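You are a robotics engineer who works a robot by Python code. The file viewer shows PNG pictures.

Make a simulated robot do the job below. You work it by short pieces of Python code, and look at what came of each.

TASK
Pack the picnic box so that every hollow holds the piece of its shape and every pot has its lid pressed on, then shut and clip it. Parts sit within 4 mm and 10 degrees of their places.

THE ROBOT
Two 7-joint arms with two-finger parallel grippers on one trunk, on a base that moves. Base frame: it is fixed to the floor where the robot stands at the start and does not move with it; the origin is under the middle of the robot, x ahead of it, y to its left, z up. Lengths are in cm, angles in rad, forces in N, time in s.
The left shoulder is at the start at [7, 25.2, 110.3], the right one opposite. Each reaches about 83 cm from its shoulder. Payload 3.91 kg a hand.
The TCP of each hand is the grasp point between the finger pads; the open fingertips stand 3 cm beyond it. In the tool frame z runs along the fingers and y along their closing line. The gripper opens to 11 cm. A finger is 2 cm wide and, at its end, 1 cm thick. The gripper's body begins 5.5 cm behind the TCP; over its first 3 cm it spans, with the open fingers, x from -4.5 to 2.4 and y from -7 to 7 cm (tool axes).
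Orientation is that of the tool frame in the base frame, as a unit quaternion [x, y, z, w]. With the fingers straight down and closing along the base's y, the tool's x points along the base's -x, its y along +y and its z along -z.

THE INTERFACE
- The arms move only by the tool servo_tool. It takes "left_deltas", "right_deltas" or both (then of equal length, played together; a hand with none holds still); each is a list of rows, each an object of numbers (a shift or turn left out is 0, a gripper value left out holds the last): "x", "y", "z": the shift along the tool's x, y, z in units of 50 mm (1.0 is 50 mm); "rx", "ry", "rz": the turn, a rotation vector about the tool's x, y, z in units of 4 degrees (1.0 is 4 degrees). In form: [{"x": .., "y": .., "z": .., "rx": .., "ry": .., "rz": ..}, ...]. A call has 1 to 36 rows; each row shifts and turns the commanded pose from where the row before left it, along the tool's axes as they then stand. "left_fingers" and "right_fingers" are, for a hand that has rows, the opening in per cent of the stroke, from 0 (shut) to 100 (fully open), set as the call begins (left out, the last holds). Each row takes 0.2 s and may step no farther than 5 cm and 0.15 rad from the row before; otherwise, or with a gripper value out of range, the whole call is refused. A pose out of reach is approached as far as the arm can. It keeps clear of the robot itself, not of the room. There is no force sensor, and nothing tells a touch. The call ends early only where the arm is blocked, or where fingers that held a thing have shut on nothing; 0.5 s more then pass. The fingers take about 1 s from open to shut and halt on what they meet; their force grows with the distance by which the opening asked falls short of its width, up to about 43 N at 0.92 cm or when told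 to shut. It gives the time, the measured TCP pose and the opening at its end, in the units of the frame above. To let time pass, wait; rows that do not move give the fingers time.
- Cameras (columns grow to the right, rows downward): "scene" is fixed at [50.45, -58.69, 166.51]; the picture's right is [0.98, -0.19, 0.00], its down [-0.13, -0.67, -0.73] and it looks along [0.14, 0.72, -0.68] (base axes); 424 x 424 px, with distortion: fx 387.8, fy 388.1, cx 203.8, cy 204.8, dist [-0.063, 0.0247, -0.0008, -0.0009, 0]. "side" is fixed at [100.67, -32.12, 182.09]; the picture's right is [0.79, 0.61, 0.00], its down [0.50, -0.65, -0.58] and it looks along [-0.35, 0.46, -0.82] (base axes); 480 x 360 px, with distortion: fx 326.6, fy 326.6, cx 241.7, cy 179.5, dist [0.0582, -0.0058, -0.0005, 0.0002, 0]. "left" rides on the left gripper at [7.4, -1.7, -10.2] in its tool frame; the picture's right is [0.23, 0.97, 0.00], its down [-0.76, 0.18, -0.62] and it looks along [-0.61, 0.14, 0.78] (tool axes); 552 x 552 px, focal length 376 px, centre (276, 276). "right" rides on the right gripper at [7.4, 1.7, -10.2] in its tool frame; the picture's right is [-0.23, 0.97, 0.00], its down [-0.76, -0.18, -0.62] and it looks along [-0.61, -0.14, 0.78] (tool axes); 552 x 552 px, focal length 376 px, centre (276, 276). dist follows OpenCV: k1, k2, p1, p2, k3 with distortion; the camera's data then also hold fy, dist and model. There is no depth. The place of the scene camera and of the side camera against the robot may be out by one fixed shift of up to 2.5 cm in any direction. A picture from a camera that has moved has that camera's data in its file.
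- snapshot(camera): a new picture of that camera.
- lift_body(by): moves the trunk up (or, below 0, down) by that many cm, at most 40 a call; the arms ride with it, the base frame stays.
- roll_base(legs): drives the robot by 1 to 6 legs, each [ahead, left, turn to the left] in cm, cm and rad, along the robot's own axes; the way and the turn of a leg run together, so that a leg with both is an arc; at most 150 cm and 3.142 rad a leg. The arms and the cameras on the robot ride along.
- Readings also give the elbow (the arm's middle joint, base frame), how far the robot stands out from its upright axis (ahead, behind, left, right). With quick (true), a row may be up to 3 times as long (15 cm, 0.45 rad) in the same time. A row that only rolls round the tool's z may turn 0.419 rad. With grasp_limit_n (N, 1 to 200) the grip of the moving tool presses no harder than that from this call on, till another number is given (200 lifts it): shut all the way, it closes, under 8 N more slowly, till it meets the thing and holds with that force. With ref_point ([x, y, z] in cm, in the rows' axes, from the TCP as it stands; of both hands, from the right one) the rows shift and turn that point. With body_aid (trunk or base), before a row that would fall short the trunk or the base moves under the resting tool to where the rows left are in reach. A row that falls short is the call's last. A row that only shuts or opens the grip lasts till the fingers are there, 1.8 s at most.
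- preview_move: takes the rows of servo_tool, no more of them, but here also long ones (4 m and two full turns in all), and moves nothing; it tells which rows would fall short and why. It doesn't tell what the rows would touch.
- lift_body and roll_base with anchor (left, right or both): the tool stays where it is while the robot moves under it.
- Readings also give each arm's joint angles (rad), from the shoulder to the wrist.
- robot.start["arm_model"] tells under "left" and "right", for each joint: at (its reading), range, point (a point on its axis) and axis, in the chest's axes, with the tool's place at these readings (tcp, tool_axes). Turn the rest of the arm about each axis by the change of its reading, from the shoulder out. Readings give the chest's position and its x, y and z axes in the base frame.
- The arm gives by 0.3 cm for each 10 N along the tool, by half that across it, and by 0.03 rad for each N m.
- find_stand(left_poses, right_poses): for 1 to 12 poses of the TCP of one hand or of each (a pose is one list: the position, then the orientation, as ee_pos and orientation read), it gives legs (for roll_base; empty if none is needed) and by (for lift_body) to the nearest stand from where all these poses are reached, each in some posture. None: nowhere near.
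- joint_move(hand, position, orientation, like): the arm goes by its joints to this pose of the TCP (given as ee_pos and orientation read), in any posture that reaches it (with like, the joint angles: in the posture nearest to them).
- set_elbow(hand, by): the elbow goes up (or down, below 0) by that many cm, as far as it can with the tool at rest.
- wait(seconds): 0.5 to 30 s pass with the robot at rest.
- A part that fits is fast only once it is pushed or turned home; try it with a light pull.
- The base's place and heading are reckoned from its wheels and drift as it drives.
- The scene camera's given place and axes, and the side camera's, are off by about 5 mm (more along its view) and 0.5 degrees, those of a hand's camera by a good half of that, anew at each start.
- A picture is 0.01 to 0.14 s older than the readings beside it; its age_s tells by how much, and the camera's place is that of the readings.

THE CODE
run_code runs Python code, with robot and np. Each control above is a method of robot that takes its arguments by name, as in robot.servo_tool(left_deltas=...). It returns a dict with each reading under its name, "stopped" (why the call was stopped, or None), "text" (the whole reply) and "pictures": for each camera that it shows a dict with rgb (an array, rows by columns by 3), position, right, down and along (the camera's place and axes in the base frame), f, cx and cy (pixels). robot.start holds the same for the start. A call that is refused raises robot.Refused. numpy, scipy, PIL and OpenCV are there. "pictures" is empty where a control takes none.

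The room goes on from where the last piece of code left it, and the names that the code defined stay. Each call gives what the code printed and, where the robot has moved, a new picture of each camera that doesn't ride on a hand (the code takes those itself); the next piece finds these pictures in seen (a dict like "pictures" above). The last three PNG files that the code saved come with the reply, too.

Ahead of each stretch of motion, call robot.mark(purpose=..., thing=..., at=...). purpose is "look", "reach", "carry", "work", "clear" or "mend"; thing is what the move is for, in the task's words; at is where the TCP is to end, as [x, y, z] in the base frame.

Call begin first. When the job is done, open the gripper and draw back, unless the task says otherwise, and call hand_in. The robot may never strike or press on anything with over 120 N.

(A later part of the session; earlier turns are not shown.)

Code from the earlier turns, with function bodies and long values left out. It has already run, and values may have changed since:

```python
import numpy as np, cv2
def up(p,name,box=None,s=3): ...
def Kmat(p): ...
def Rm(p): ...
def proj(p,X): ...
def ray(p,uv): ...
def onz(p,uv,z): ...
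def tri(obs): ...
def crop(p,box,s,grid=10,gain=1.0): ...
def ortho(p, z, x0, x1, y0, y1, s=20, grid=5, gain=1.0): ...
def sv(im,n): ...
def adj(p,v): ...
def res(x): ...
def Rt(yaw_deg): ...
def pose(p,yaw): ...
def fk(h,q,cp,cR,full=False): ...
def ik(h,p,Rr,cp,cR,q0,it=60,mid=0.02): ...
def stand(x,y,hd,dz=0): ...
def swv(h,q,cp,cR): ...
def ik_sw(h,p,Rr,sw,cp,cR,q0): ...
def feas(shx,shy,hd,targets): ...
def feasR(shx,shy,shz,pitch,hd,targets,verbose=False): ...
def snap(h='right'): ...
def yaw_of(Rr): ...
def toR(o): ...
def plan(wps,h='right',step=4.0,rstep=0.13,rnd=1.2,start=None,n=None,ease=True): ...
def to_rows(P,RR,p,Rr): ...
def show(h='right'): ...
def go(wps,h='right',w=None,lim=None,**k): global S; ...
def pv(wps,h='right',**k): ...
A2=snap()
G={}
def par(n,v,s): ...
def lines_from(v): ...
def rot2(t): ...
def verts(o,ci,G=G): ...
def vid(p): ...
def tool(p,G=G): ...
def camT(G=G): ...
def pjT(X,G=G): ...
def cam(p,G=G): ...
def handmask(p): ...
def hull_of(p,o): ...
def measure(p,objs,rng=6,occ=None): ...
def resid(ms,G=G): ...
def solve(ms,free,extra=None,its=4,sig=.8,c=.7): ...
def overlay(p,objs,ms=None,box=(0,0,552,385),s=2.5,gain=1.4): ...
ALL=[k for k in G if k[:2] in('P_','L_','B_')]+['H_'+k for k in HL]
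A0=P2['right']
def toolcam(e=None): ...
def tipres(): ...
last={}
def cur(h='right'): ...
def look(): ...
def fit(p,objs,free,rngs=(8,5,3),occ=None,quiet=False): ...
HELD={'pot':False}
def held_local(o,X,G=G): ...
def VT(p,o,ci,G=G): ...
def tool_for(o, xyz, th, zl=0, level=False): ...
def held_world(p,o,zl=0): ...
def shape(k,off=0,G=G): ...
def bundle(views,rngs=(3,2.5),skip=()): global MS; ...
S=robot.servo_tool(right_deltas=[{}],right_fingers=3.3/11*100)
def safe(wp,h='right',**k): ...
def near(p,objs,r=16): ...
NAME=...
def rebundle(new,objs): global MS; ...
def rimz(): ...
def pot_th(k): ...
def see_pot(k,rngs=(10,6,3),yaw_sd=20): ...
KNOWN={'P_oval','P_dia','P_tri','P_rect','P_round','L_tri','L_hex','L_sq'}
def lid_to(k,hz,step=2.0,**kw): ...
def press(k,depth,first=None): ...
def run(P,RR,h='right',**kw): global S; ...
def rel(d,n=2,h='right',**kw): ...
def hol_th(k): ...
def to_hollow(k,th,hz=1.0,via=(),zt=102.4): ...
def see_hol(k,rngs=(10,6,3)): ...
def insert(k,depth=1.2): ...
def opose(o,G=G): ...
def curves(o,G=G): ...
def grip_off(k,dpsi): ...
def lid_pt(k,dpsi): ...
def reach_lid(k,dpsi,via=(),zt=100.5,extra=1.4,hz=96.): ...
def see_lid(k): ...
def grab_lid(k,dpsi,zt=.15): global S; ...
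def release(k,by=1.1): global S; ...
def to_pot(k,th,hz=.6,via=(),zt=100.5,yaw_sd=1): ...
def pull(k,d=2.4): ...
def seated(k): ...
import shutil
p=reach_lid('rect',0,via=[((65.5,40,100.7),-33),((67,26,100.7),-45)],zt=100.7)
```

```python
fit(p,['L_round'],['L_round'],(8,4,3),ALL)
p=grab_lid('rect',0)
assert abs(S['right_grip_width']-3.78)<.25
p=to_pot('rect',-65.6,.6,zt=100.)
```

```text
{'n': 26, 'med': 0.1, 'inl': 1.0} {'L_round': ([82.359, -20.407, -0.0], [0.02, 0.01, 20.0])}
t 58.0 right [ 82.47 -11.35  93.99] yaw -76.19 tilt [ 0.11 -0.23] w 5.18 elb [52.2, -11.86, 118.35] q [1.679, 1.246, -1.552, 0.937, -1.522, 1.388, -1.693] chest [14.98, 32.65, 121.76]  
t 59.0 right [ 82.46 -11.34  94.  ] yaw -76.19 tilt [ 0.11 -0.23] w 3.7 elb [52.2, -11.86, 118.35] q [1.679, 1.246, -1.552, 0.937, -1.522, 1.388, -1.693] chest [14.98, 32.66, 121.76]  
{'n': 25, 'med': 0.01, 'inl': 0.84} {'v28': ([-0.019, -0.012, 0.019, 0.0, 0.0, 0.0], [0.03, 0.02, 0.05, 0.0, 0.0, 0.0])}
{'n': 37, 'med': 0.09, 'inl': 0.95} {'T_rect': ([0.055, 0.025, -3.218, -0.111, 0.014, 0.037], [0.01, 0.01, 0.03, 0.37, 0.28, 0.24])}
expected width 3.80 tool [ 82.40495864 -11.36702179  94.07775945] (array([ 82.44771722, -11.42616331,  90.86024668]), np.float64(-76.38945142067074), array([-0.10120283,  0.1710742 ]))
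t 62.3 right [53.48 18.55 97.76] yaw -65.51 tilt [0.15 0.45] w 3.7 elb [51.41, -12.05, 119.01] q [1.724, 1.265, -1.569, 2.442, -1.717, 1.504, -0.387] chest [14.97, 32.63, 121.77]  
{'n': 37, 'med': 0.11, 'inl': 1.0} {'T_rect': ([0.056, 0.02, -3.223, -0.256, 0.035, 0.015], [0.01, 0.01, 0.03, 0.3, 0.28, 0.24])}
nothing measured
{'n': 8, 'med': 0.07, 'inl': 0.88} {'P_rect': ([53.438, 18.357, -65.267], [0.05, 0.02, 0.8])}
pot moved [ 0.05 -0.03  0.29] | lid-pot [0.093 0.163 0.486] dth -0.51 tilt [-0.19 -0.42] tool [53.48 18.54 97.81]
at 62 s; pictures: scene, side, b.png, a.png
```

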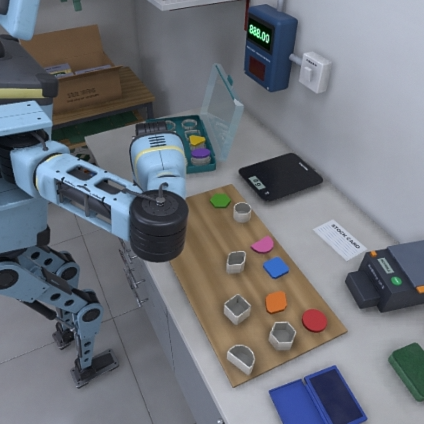

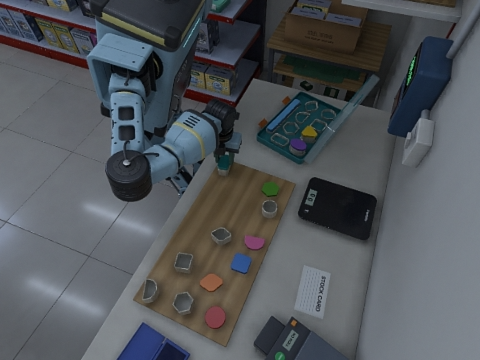

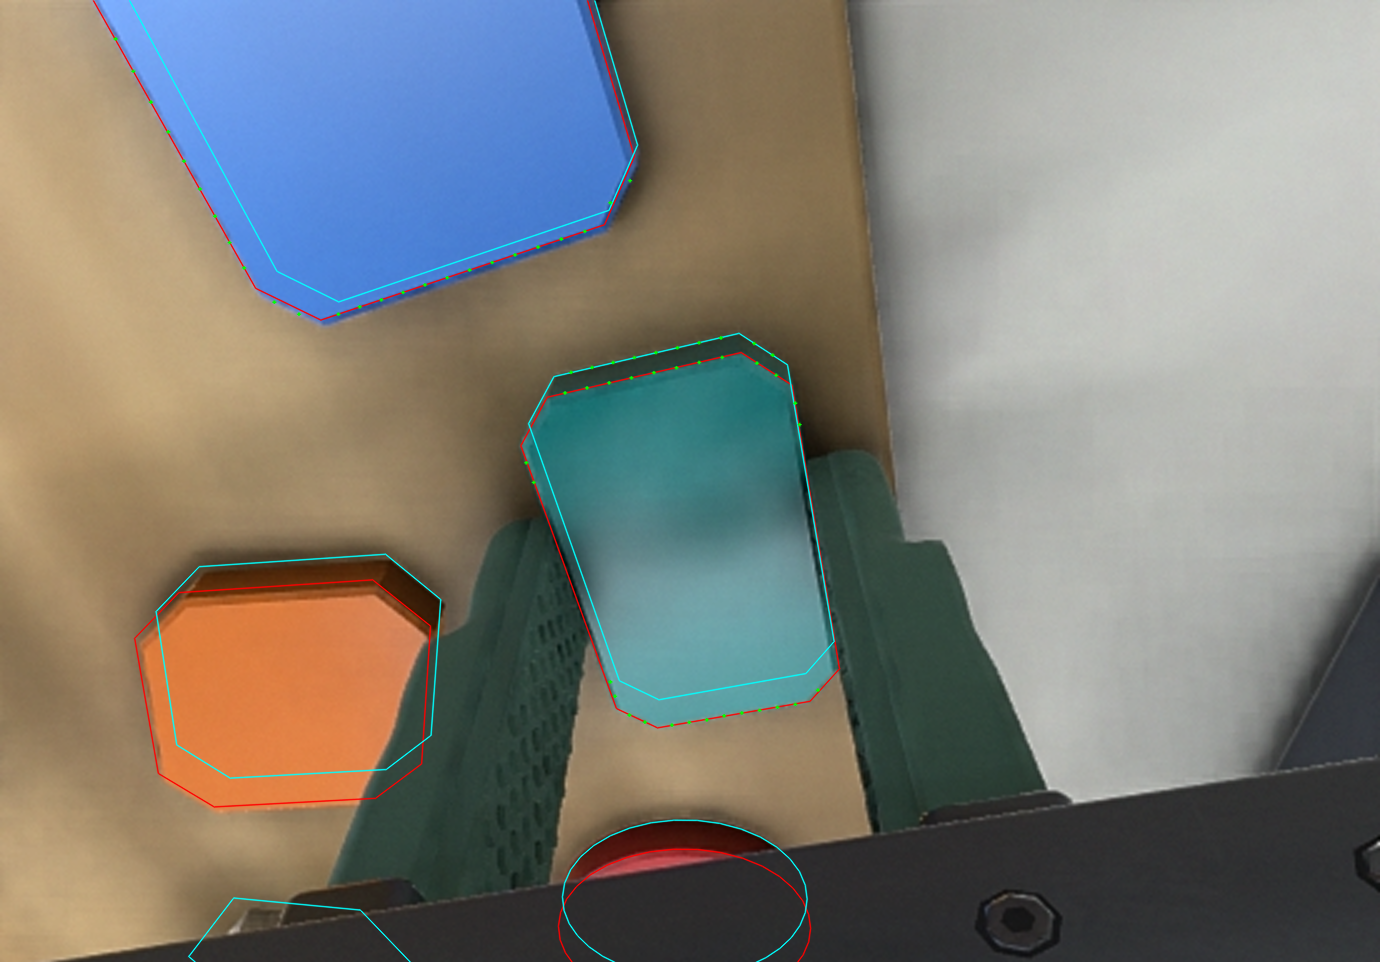

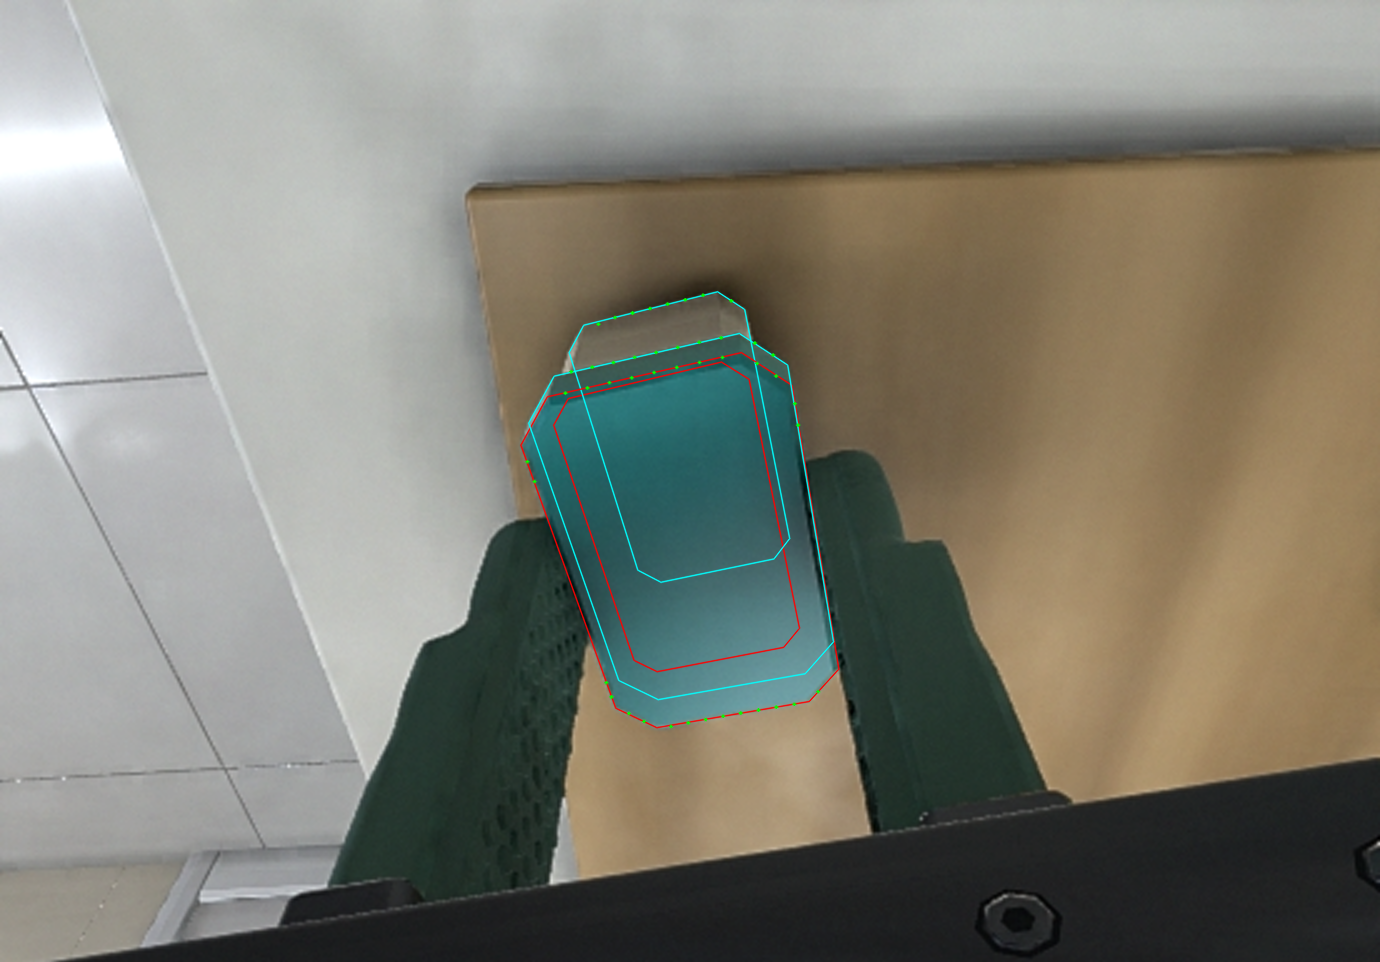

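```python
def home(k):
    p=press(k,1.75)
    d=held_world(p,'T_'+k)[0][2]-rimz()
    if d<-.33: return pull(k)
    print('NOT HOME',d);return p
p=home('rect')
```

```text
t 64.1 right [53.43 18.46 96.86] yaw -65.09 tilt [ 0.19 -0.12] w 3.7 elb [51.77, -12.31, 118.38] q [1.696, 1.262, -1.58, 2.431, -1.752, 1.494, -0.4] chest [14.8, 32.58, 121.78]  
{'n': 37, 'med': 0.11, 'inl': 1.0} {'T_rect': ([0.057, 0.018, -3.222, -0.245, 0.039, 0.021], [0.01, 0.01, 0.03, 0.3, 0.28, 0.24])}
nothing measured
{'n': 8, 'med': 0.06, 'inl': 0.88} {'P_rect': ([53.487, 18.411, -65.208], [0.04, 0.02, 0.47])}
pot moved [0.05 0.05 0.06] | lid-pot [-0.009  0.015 -0.476] dth -0.13 tilt [-0.29  0.12] tool [53.42 18.48 96.85]
t 65.2 right [53.38 18.58 98.11] yaw -65.09 tilt [ 0.03 -0.16] w 3.7 elb [51.65, -12.29, 118.87] q [1.719, 1.265, -1.55, 2.443, -1.707, 1.524, -0.396] chest [15.11, 32.7, 121.69]  
nothing measured
{'n': 45, 'med': 0.1, 'inl': 1.0} {'T_rect': ([0.062, 0.016, -3.231, -0.238, -0.001, -0.066], [0.01, 0.01, 0.02, 0.29, 0.27, 0.17])}
lifted 1.24 pot edge resid [np.float64(0.1)]
at 65 s; pictures: scene, side, a.png, b.png
```

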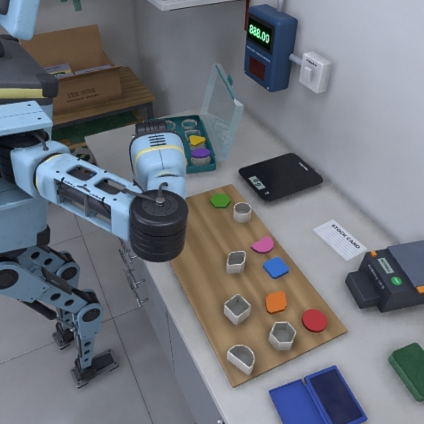

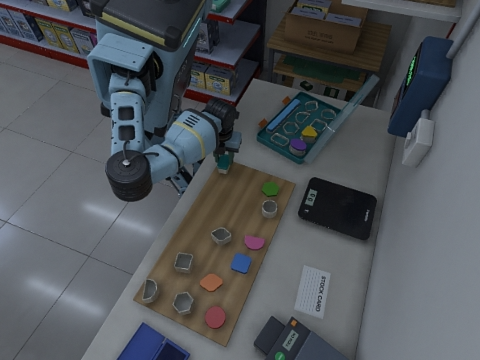

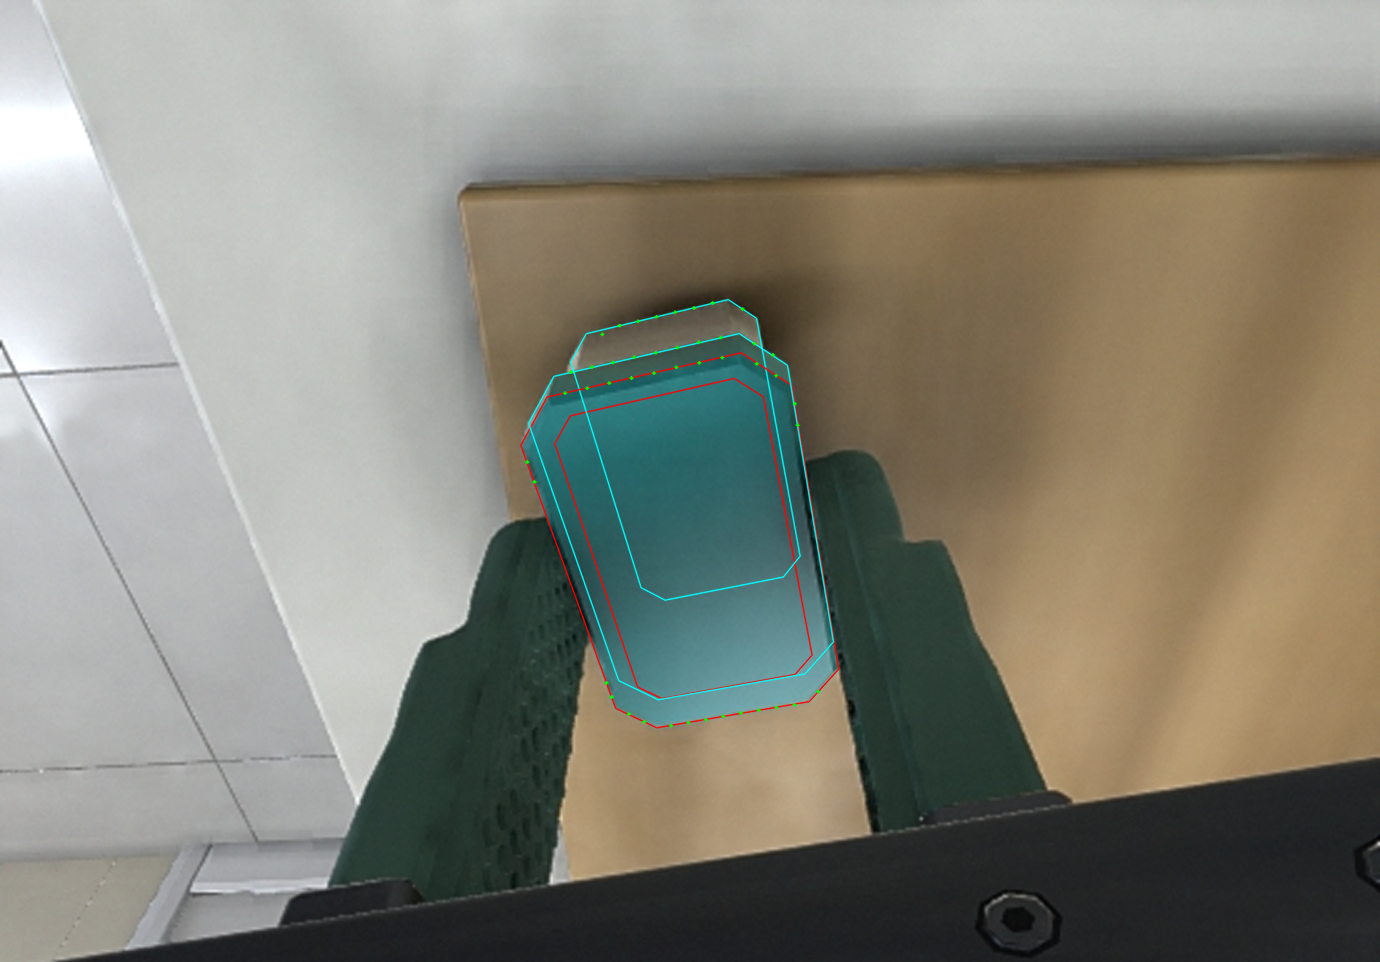

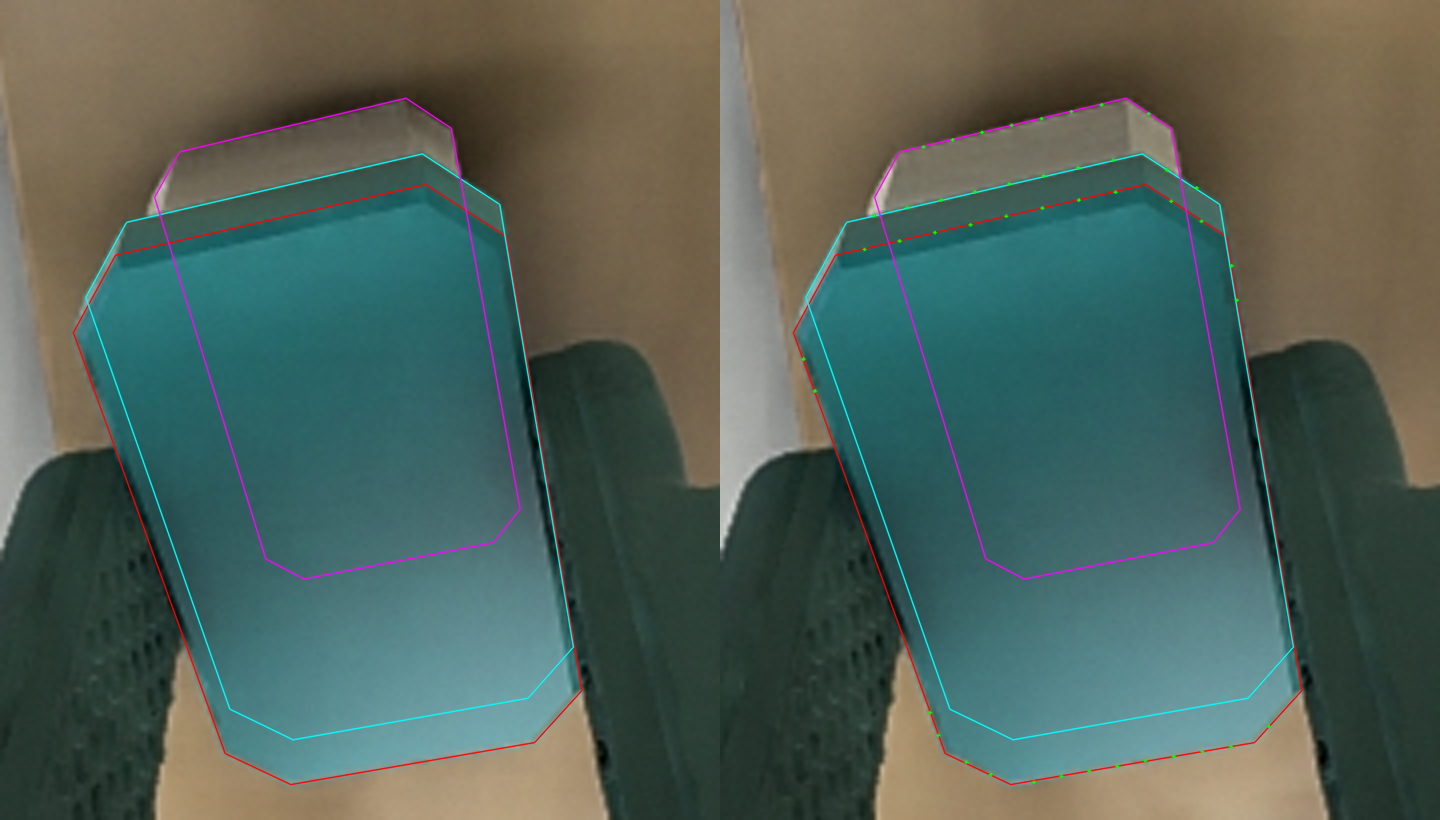

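```python
p=to_hollow('rect',0,1.2)
# check the bar from this view
q=opose('H_bar');z0=G['z'][0];G['z'][0]=G['z'][4]-.95;par('B_bar',q,[1,1,5])
sv(overlay(p,['B_bar','H_bar'],None,(250,0,552,200),4.5,1.7),'b.png');G['z'][0]=z0
```

```text
t 68.1 right [61.2  40.57 99.49] yaw 0.11 tilt [-0.23  0.23] w 3.7 elb [60.67, 9.5, 118.73] q [1.805, 0.545, -1.545, 1.763, -1.639, 1.564, -1.496] chest [15.12, 32.69, 121.66]  
{'n': 38, 'med': 0.11, 'inl': 1.0} {'T_rect': ([0.051, 0.013, -3.211, -0.232, -0.023, -0.062], [0.01, 0.01, 0.02, 0.32, 0.28, 0.18])}
{'n': 134, 'med': 0.21, 'inl': 0.98} {'v32': ([0.056, 0.019, 0.053, 0.001, -0.001, 0.0], [0.01, 0.01, 0.02, 0.0, 0.0, 0.0])}
pot-hollow [ 0.01  -0.102  1.197] dth -0.05 tilt [ 0.07 -0.24] tool [61.23 40.57 99.47]
at 68 s; pictures: scene, side, a.png, b.png
```

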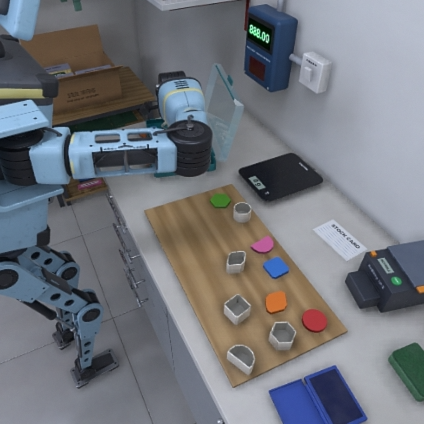

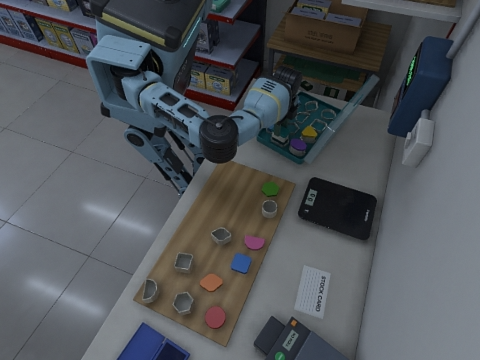

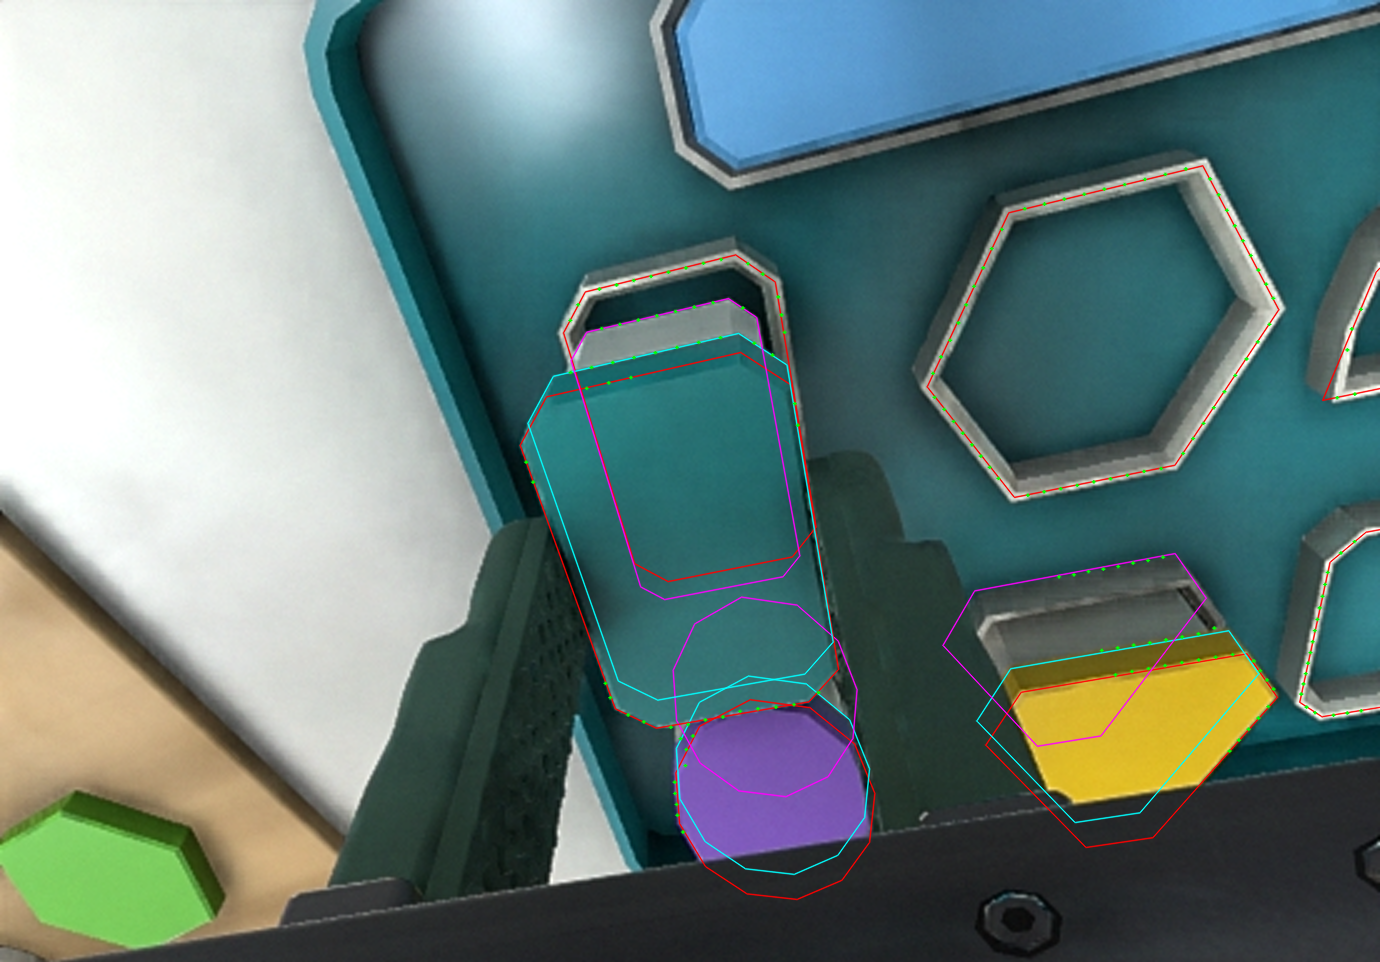

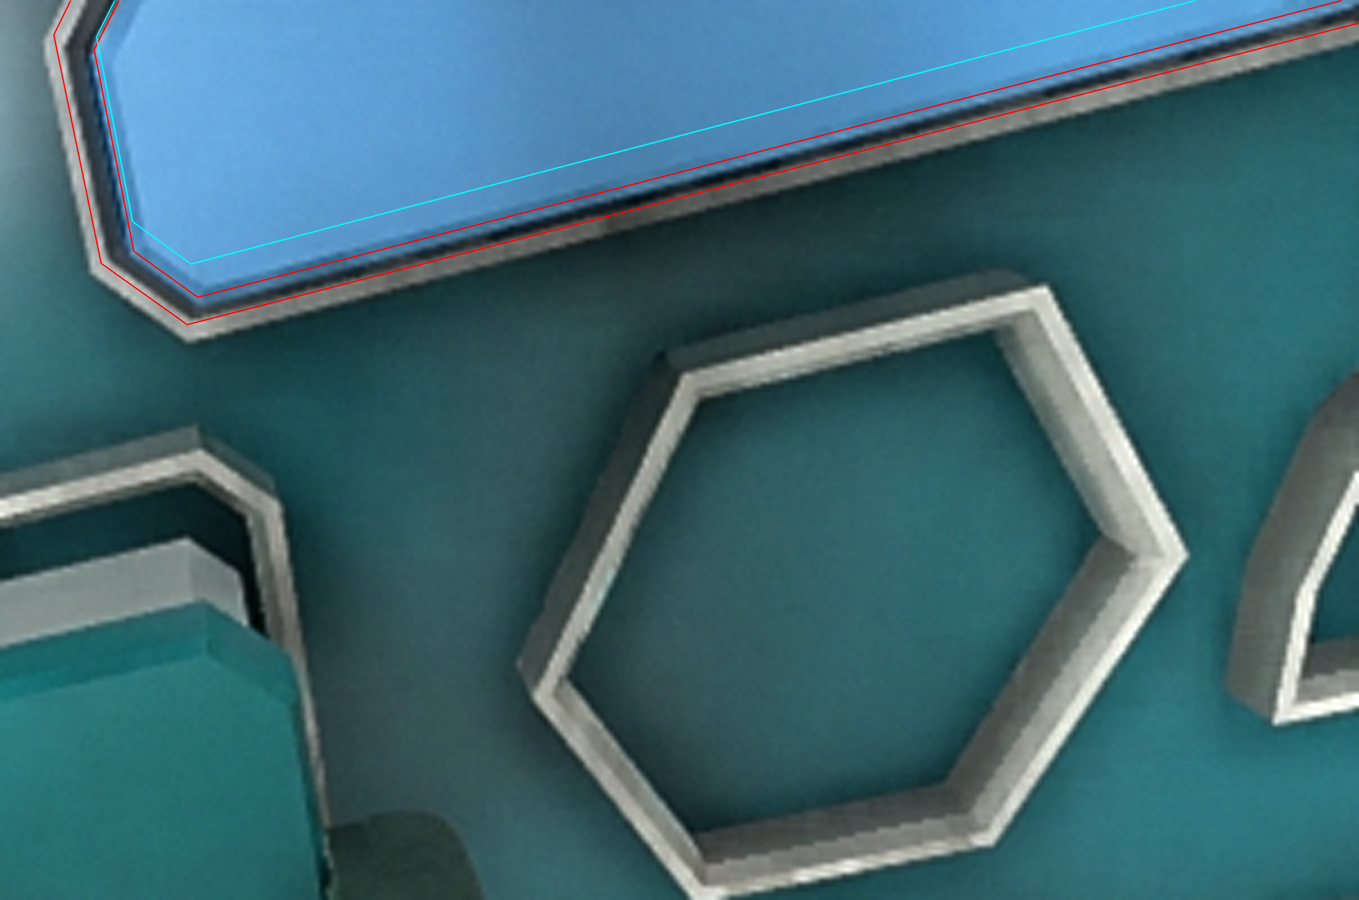

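```python
p=insert('rect');shutil.copy('a.png','c.png')
assert seated('rect')
release('rect')
p=reach_lid('hex',0,zt=100.3)
```

```text
t 69.4 right [61.28 40.67 97.17] yaw 0.11 tilt [-0.11 -0.11] w 3.7 elb [60.5, 10.09, 117.48] q [1.77, 0.534, -1.567, 1.742, -1.674, 1.538, -1.504] chest [15.15, 32.61, 121.7]  
{'n': 43, 'med': 0.11, 'inl': 0.91} {'T_rect': ([0.052, 0.024, -3.202, -0.4, 0.032, -0.063], [0.01, 0.01, 0.02, 0.32, 0.28, 0.17])}
{'n': 98, 'med': 0.25, 'inl': 0.89} {'v33': ([0.009, -0.011, 0.115, -0.001, 0.0, 0.001], [0.01, 0.01, 0.02, 0.0, 0.0, 0.0])}
pot-hollow [ 0.066 -0.008 -1.006] dth -0.13 tilt [0.04 0.13] tool [61.28 40.69 97.26]
t 70.0 right [61.33 40.65 97.03] yaw 0.11 tilt [-0.11 -0.11] w 4.8 elb [60.62, 9.74, 117.59] q [1.768, 0.534, -1.569, 1.744, -1.676, 1.534, -1.503] chest [15.14, 32.81, 121.64]  
t 72.3 right [70.68 21.2  96.2 ] yaw -12.40 tilt [ 0.22 -0.14] w 6.69 elb [56.4, -5.98, 118.64] q [1.751, 1.028, -1.578, 1.772, -1.663, 1.47, -1.747] chest [15.1, 32.65, 121.74]  
{'n': 11, 'med': 0.2, 'inl': 1.0} {'v34': ([-0.015, 0.069, -0.041, 0.001, 0.0, 0.0], [0.05, 0.03, 0.04, 0.0, 0.0, 0.0])}
{'n': 59, 'med': 0.13, 'inl': 0.93} {'L_hex': ([70.806, 21.142, -12.035], [0.01, 0.01, 0.35])}
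lid moved [-0.04  0.05  0.32] tool [70.67 21.25 96.12]
at 72 s; pictures: scene, side, c.png, a.png
```

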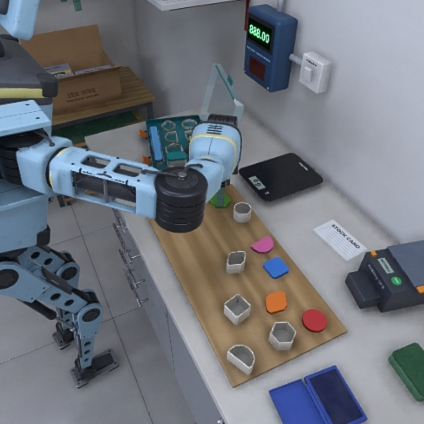

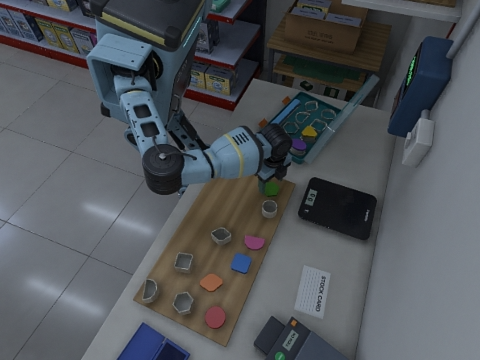

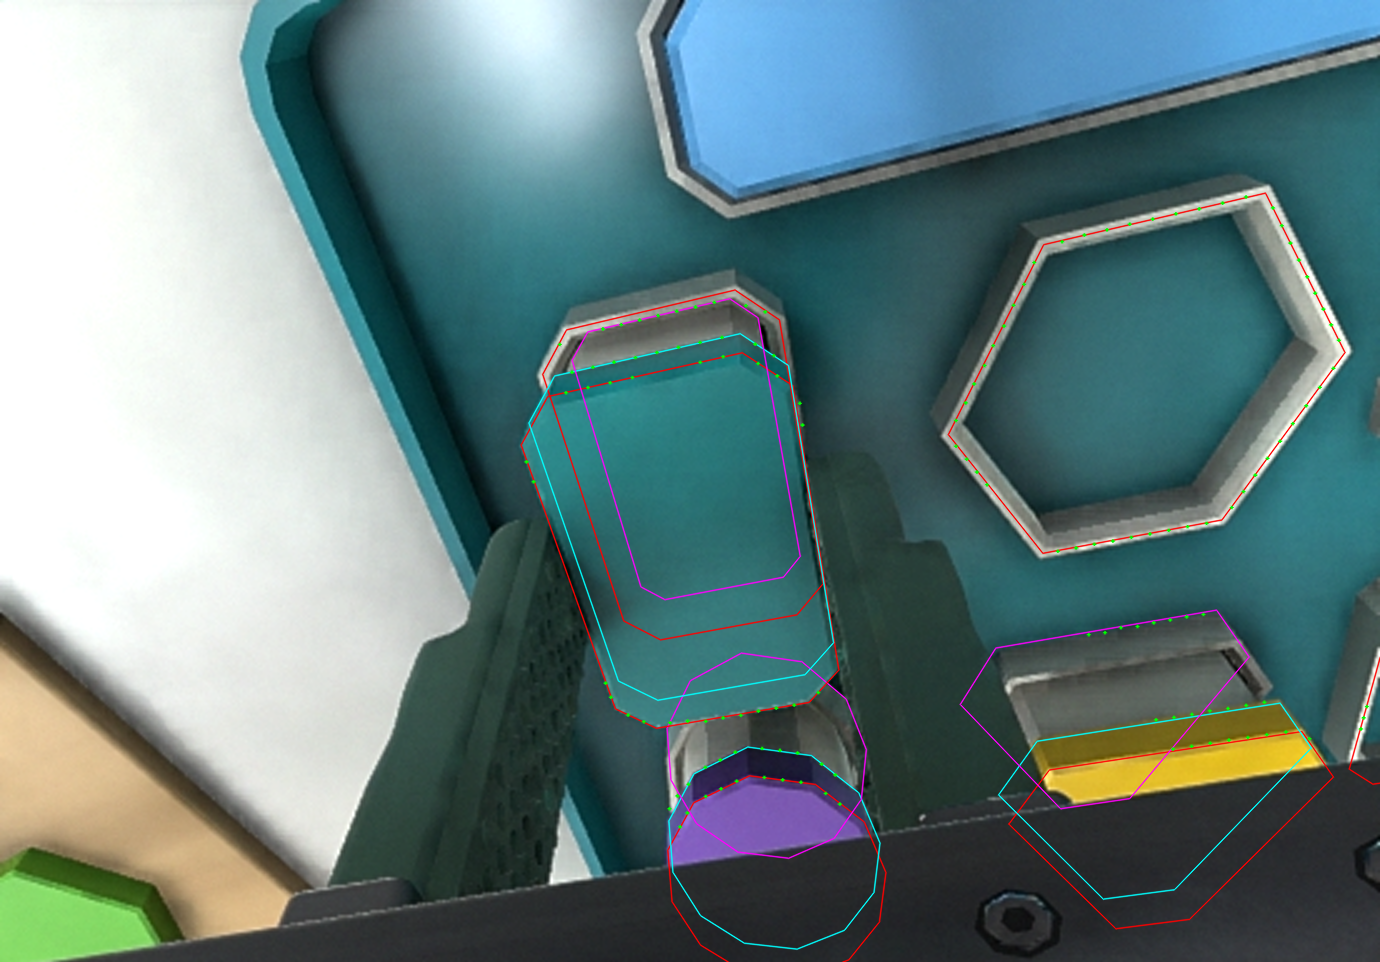

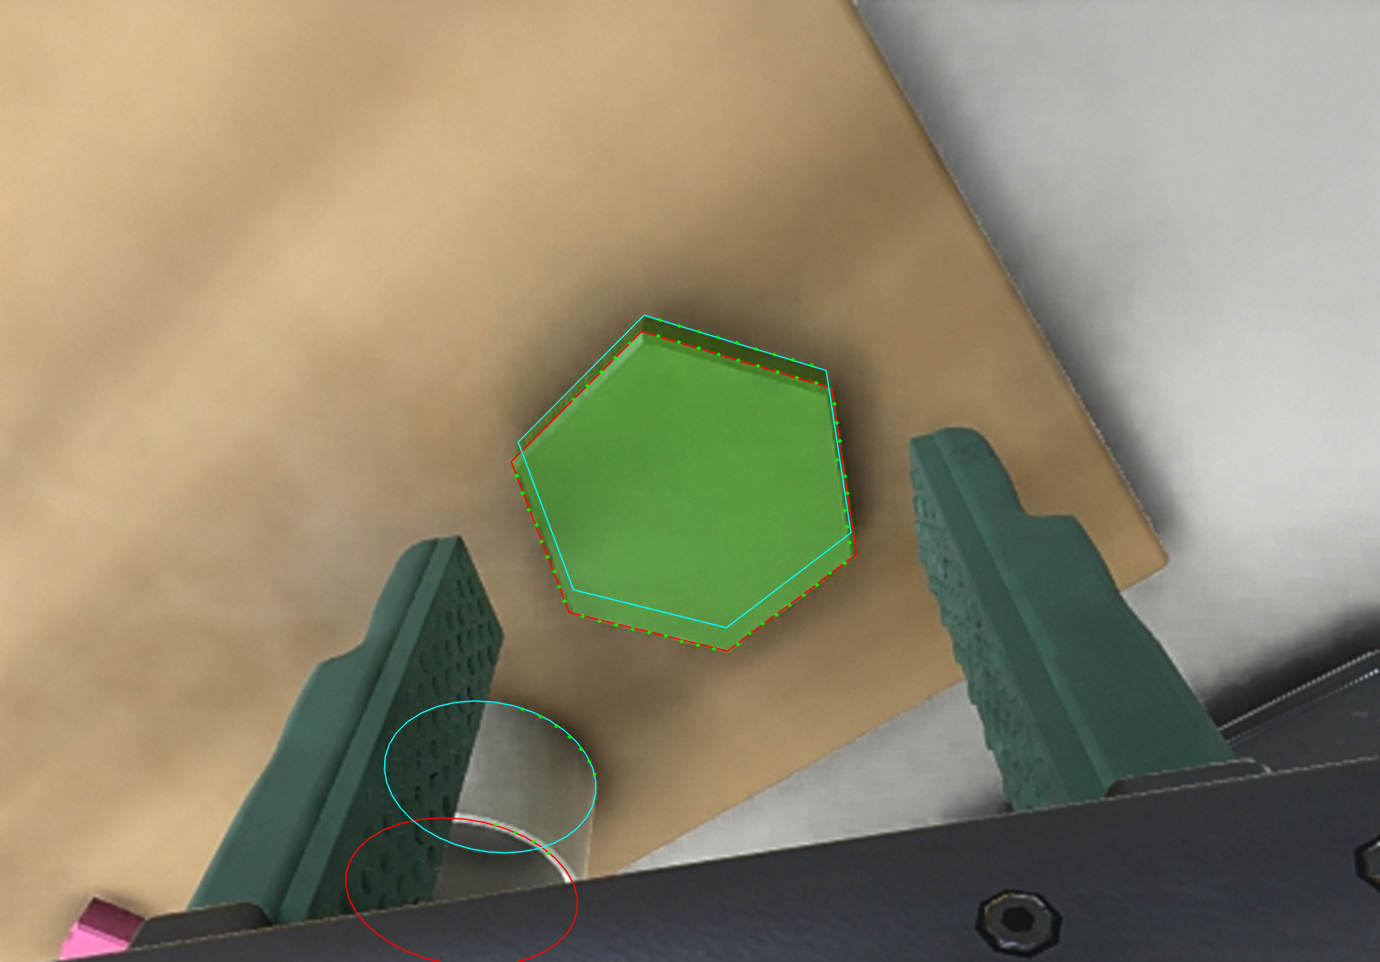

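```python
p=grab_lid('hex',0)
assert abs(S['right_grip_width']-5.25)<.25
G['P_hex'][:2]+=[.15,-.15]
p=to_pot('hex',-68,4.0,zt=100.5,yaw_sd=10)
```

```text
t 73.1 right [70.91 21.05 93.91] yaw -12.40 tilt [ 0.2  -0.25] w 6.69 elb [56.45, -5.87, 117.74] q [1.712, 1.021, -1.59, 1.754, -1.691, 1.431, -1.754] chest [15.1, 32.65, 121.74]  
t 74.2 right [70.92 21.07 93.94] yaw -12.06 tilt [ 0.09 -0.24] w 5.15 elb [56.45, -5.87, 117.74] q [1.712, 1.021, -1.588, 1.754, -1.691, 1.431, -1.759] chest [15.09, 32.65, 121.74]  
{'n': 5, 'med': 0.29, 'inl': 0.8} {'v35': ([-0.028, -0.007, -0.02, 0.0, 0.0, -0.0], [0.05, 0.03, 0.05, 0.0, 0.0, 0.0])}
{'n': 52, 'med': 0.1, 'inl': 1.0} {'T_hex': ([-0.006, 0.023, -3.107, 0.099, -0.08, 0.116], [0.01, 0.01, 0.03, 0.32, 0.26, 0.25])}
expected width 5.27 tool [70.8446679  21.08027766 93.94561418] (array([70.84887712, 21.08915534, 90.83841099]), np.float64(-12.030832374739717), array([0.04007588, 0.32144095]))
t 77.5 right [ 73.95 -23.07 101.11] yaw -67.98 tilt [-0.25  0.03] w 5.15 elb [43.23, -18.67, 121.05] q [1.655, 1.581, -1.384, 1.108, -1.55, 1.541, -1.998] chest [15.1, 32.65, 121.74]  
{'n': 51, 'med': 0.12, 'inl': 1.0} {'T_hex': ([-0.002, 0.022, -3.116, 0.189, 0.0, 0.162], [0.01, 0.01, 0.03, 0.33, 0.26, 0.25])}
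nothing measured
{'n': 33, 'med': 0.39, 'inl': 0.97} {'P_hex': ([73.81, -23.025, -8.981], [0.01, 0.01, 0.62])}
pot moved [ 0.06 -0.08 -0.98] | lid-pot [ 0.12  -0.059  3.844] dth 1.16 tilt [ 0.37 -0.16] tool [ 73.93 -23.09 101.06]
at 77 s; pictures: scene, side, b.png, a.png
```

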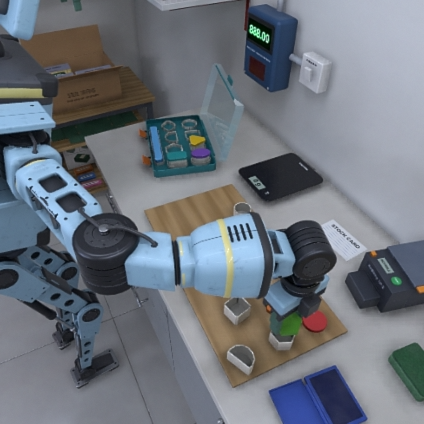

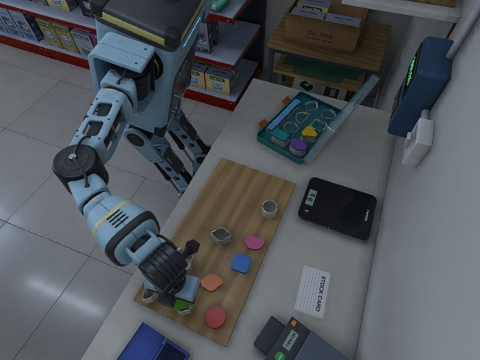

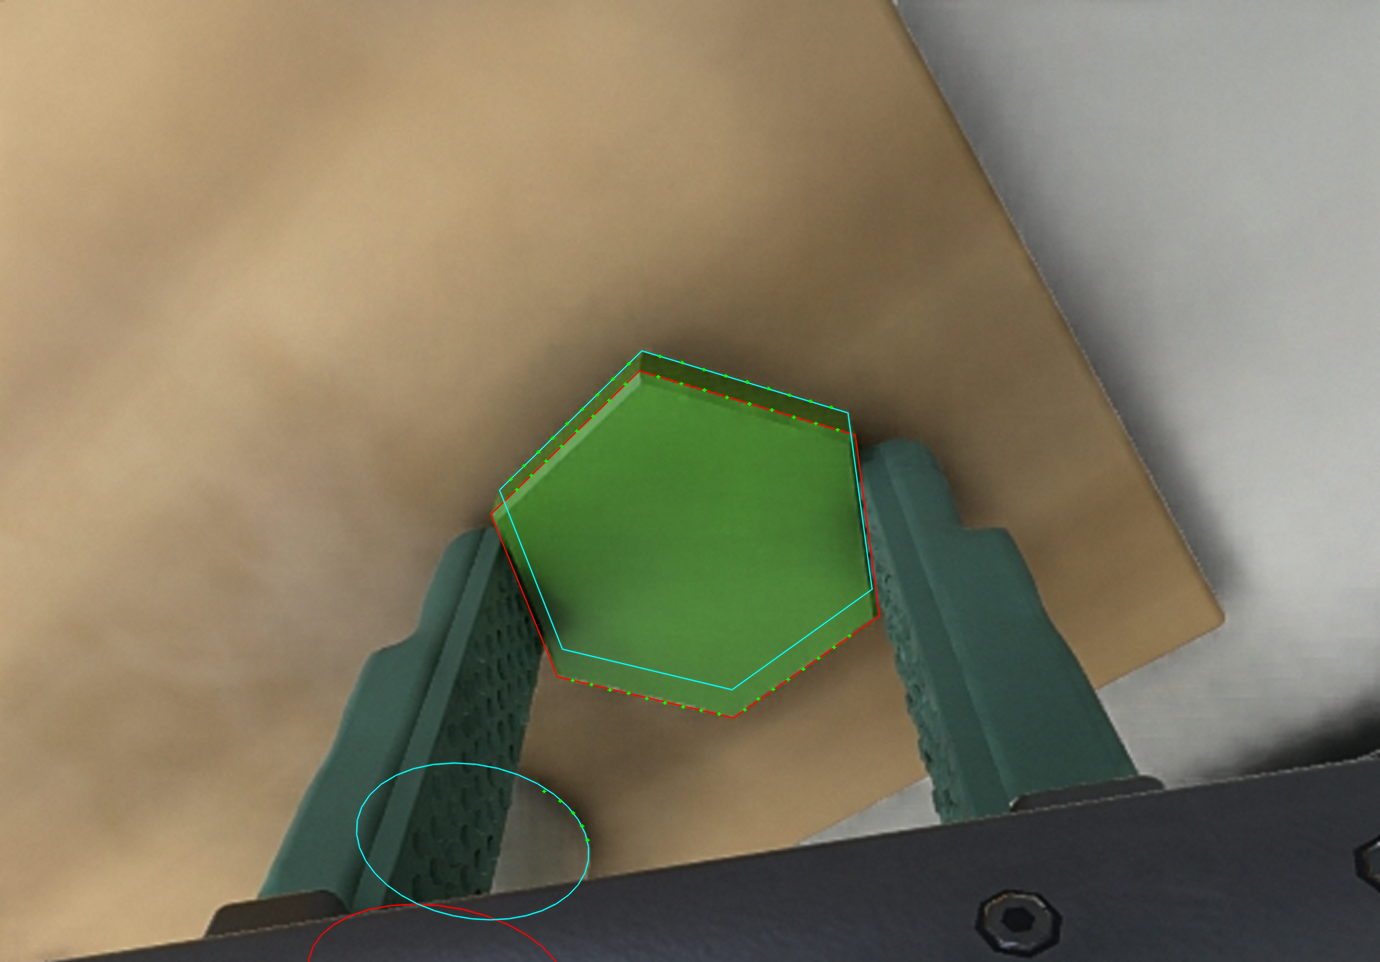

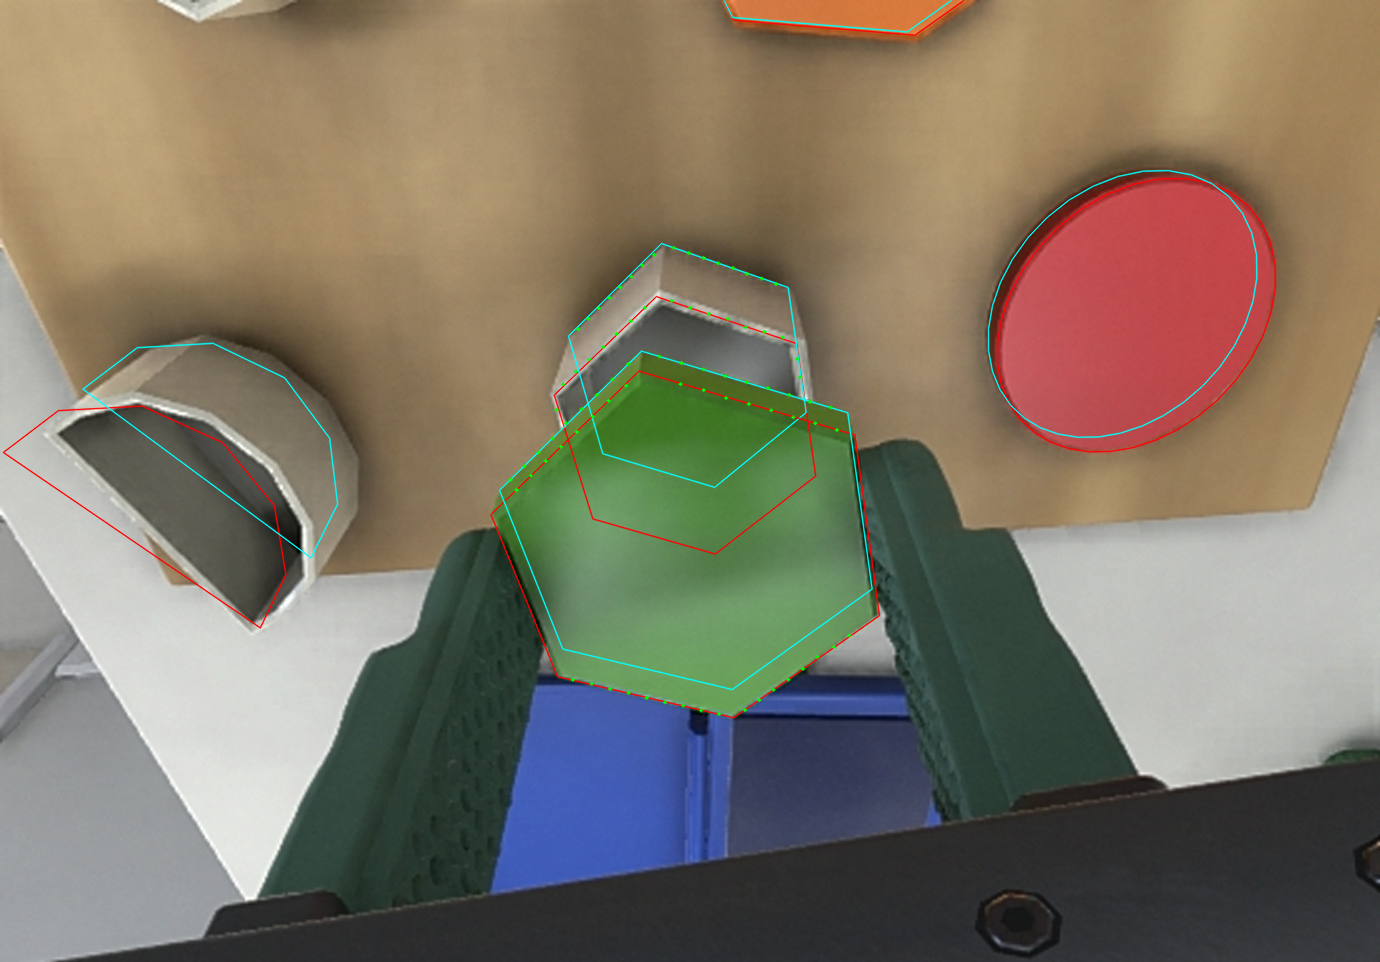

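```python
PD=p
fit(p,['L_round','P_hex'],[p['id'],'L_round','P_hex'],(3,2.5),ALL+['T_hex']);KNOWN.add('L_round')
a=ortho(cam(p),rimz(),60.5,68.5,-30,-22,60,grid=1,gain=1.4);b=ortho(cam(A0),G['z'][4],57.5,65.5,51.5,59.5,60,grid=1,gain=1.4);c=ortho(cam(A2),G['z'][0]+.8,74,82,-2,6,60,grid=1,gain=1.4)
sv(np.hstack([a,b,c]),'c.png')
lid_to('hex',.5);p=see_pot('hex',(5,3),1)
```

```text
{'n': 72, 'med': 0.29, 'inl': 0.99} {'v36': ([-0.0, 0.0, -0.061, 0.001, 0.002, 0.0], [0.06, 0.06, 0.04, 0.0, 0.0, 0.0]), 'L_round': ([82.262, -20.359, -0.0], [0.07, 0.07, 20.0]), 'P_hex': ([73.797, -23.002, -8.935], [0.06, 0.06, 0.63])}
t 78.5 right [ 73.89 -22.94  97.8 ] yaw -69.48 tilt [0.1  0.35] w 5.15 elb [43.64, -18.49, 121.0] q [1.59, 1.578, -1.429, 1.107, -1.496, 1.435, -1.979] chest [15.1, 32.64, 121.74]  
{'n': 52, 'med': 0.1, 'inl': 1.0} {'T_hex': ([0.003, 0.025, -3.133, 0.157, 0.072, 0.206], [0.01, 0.01, 0.03, 0.32, 0.26, 0.25])}
{'n': 42, 'med': 0.11, 'inl': 0.98} {'v37': ([0.01, -0.015, -0.045, 0.0, 0.001, -0.0], [0.02, 0.02, 0.04, 0.0, 0.0, 0.0])}
{'n': 16, 'med': 0.08, 'inl': 0.94} {'P_hex': ([73.842, -23.009, -9.114], [0.02, 0.01, 0.6])}
pot moved [ 0.05 -0.01 -0.18] | lid-pot [ 0.081 -0.004  0.546] dth -0.17 tilt [-0.09 -0.52] tool [ 73.89 -23.04  97.78]
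at 78 s; pictures: scene, side, c.png, a.png
```

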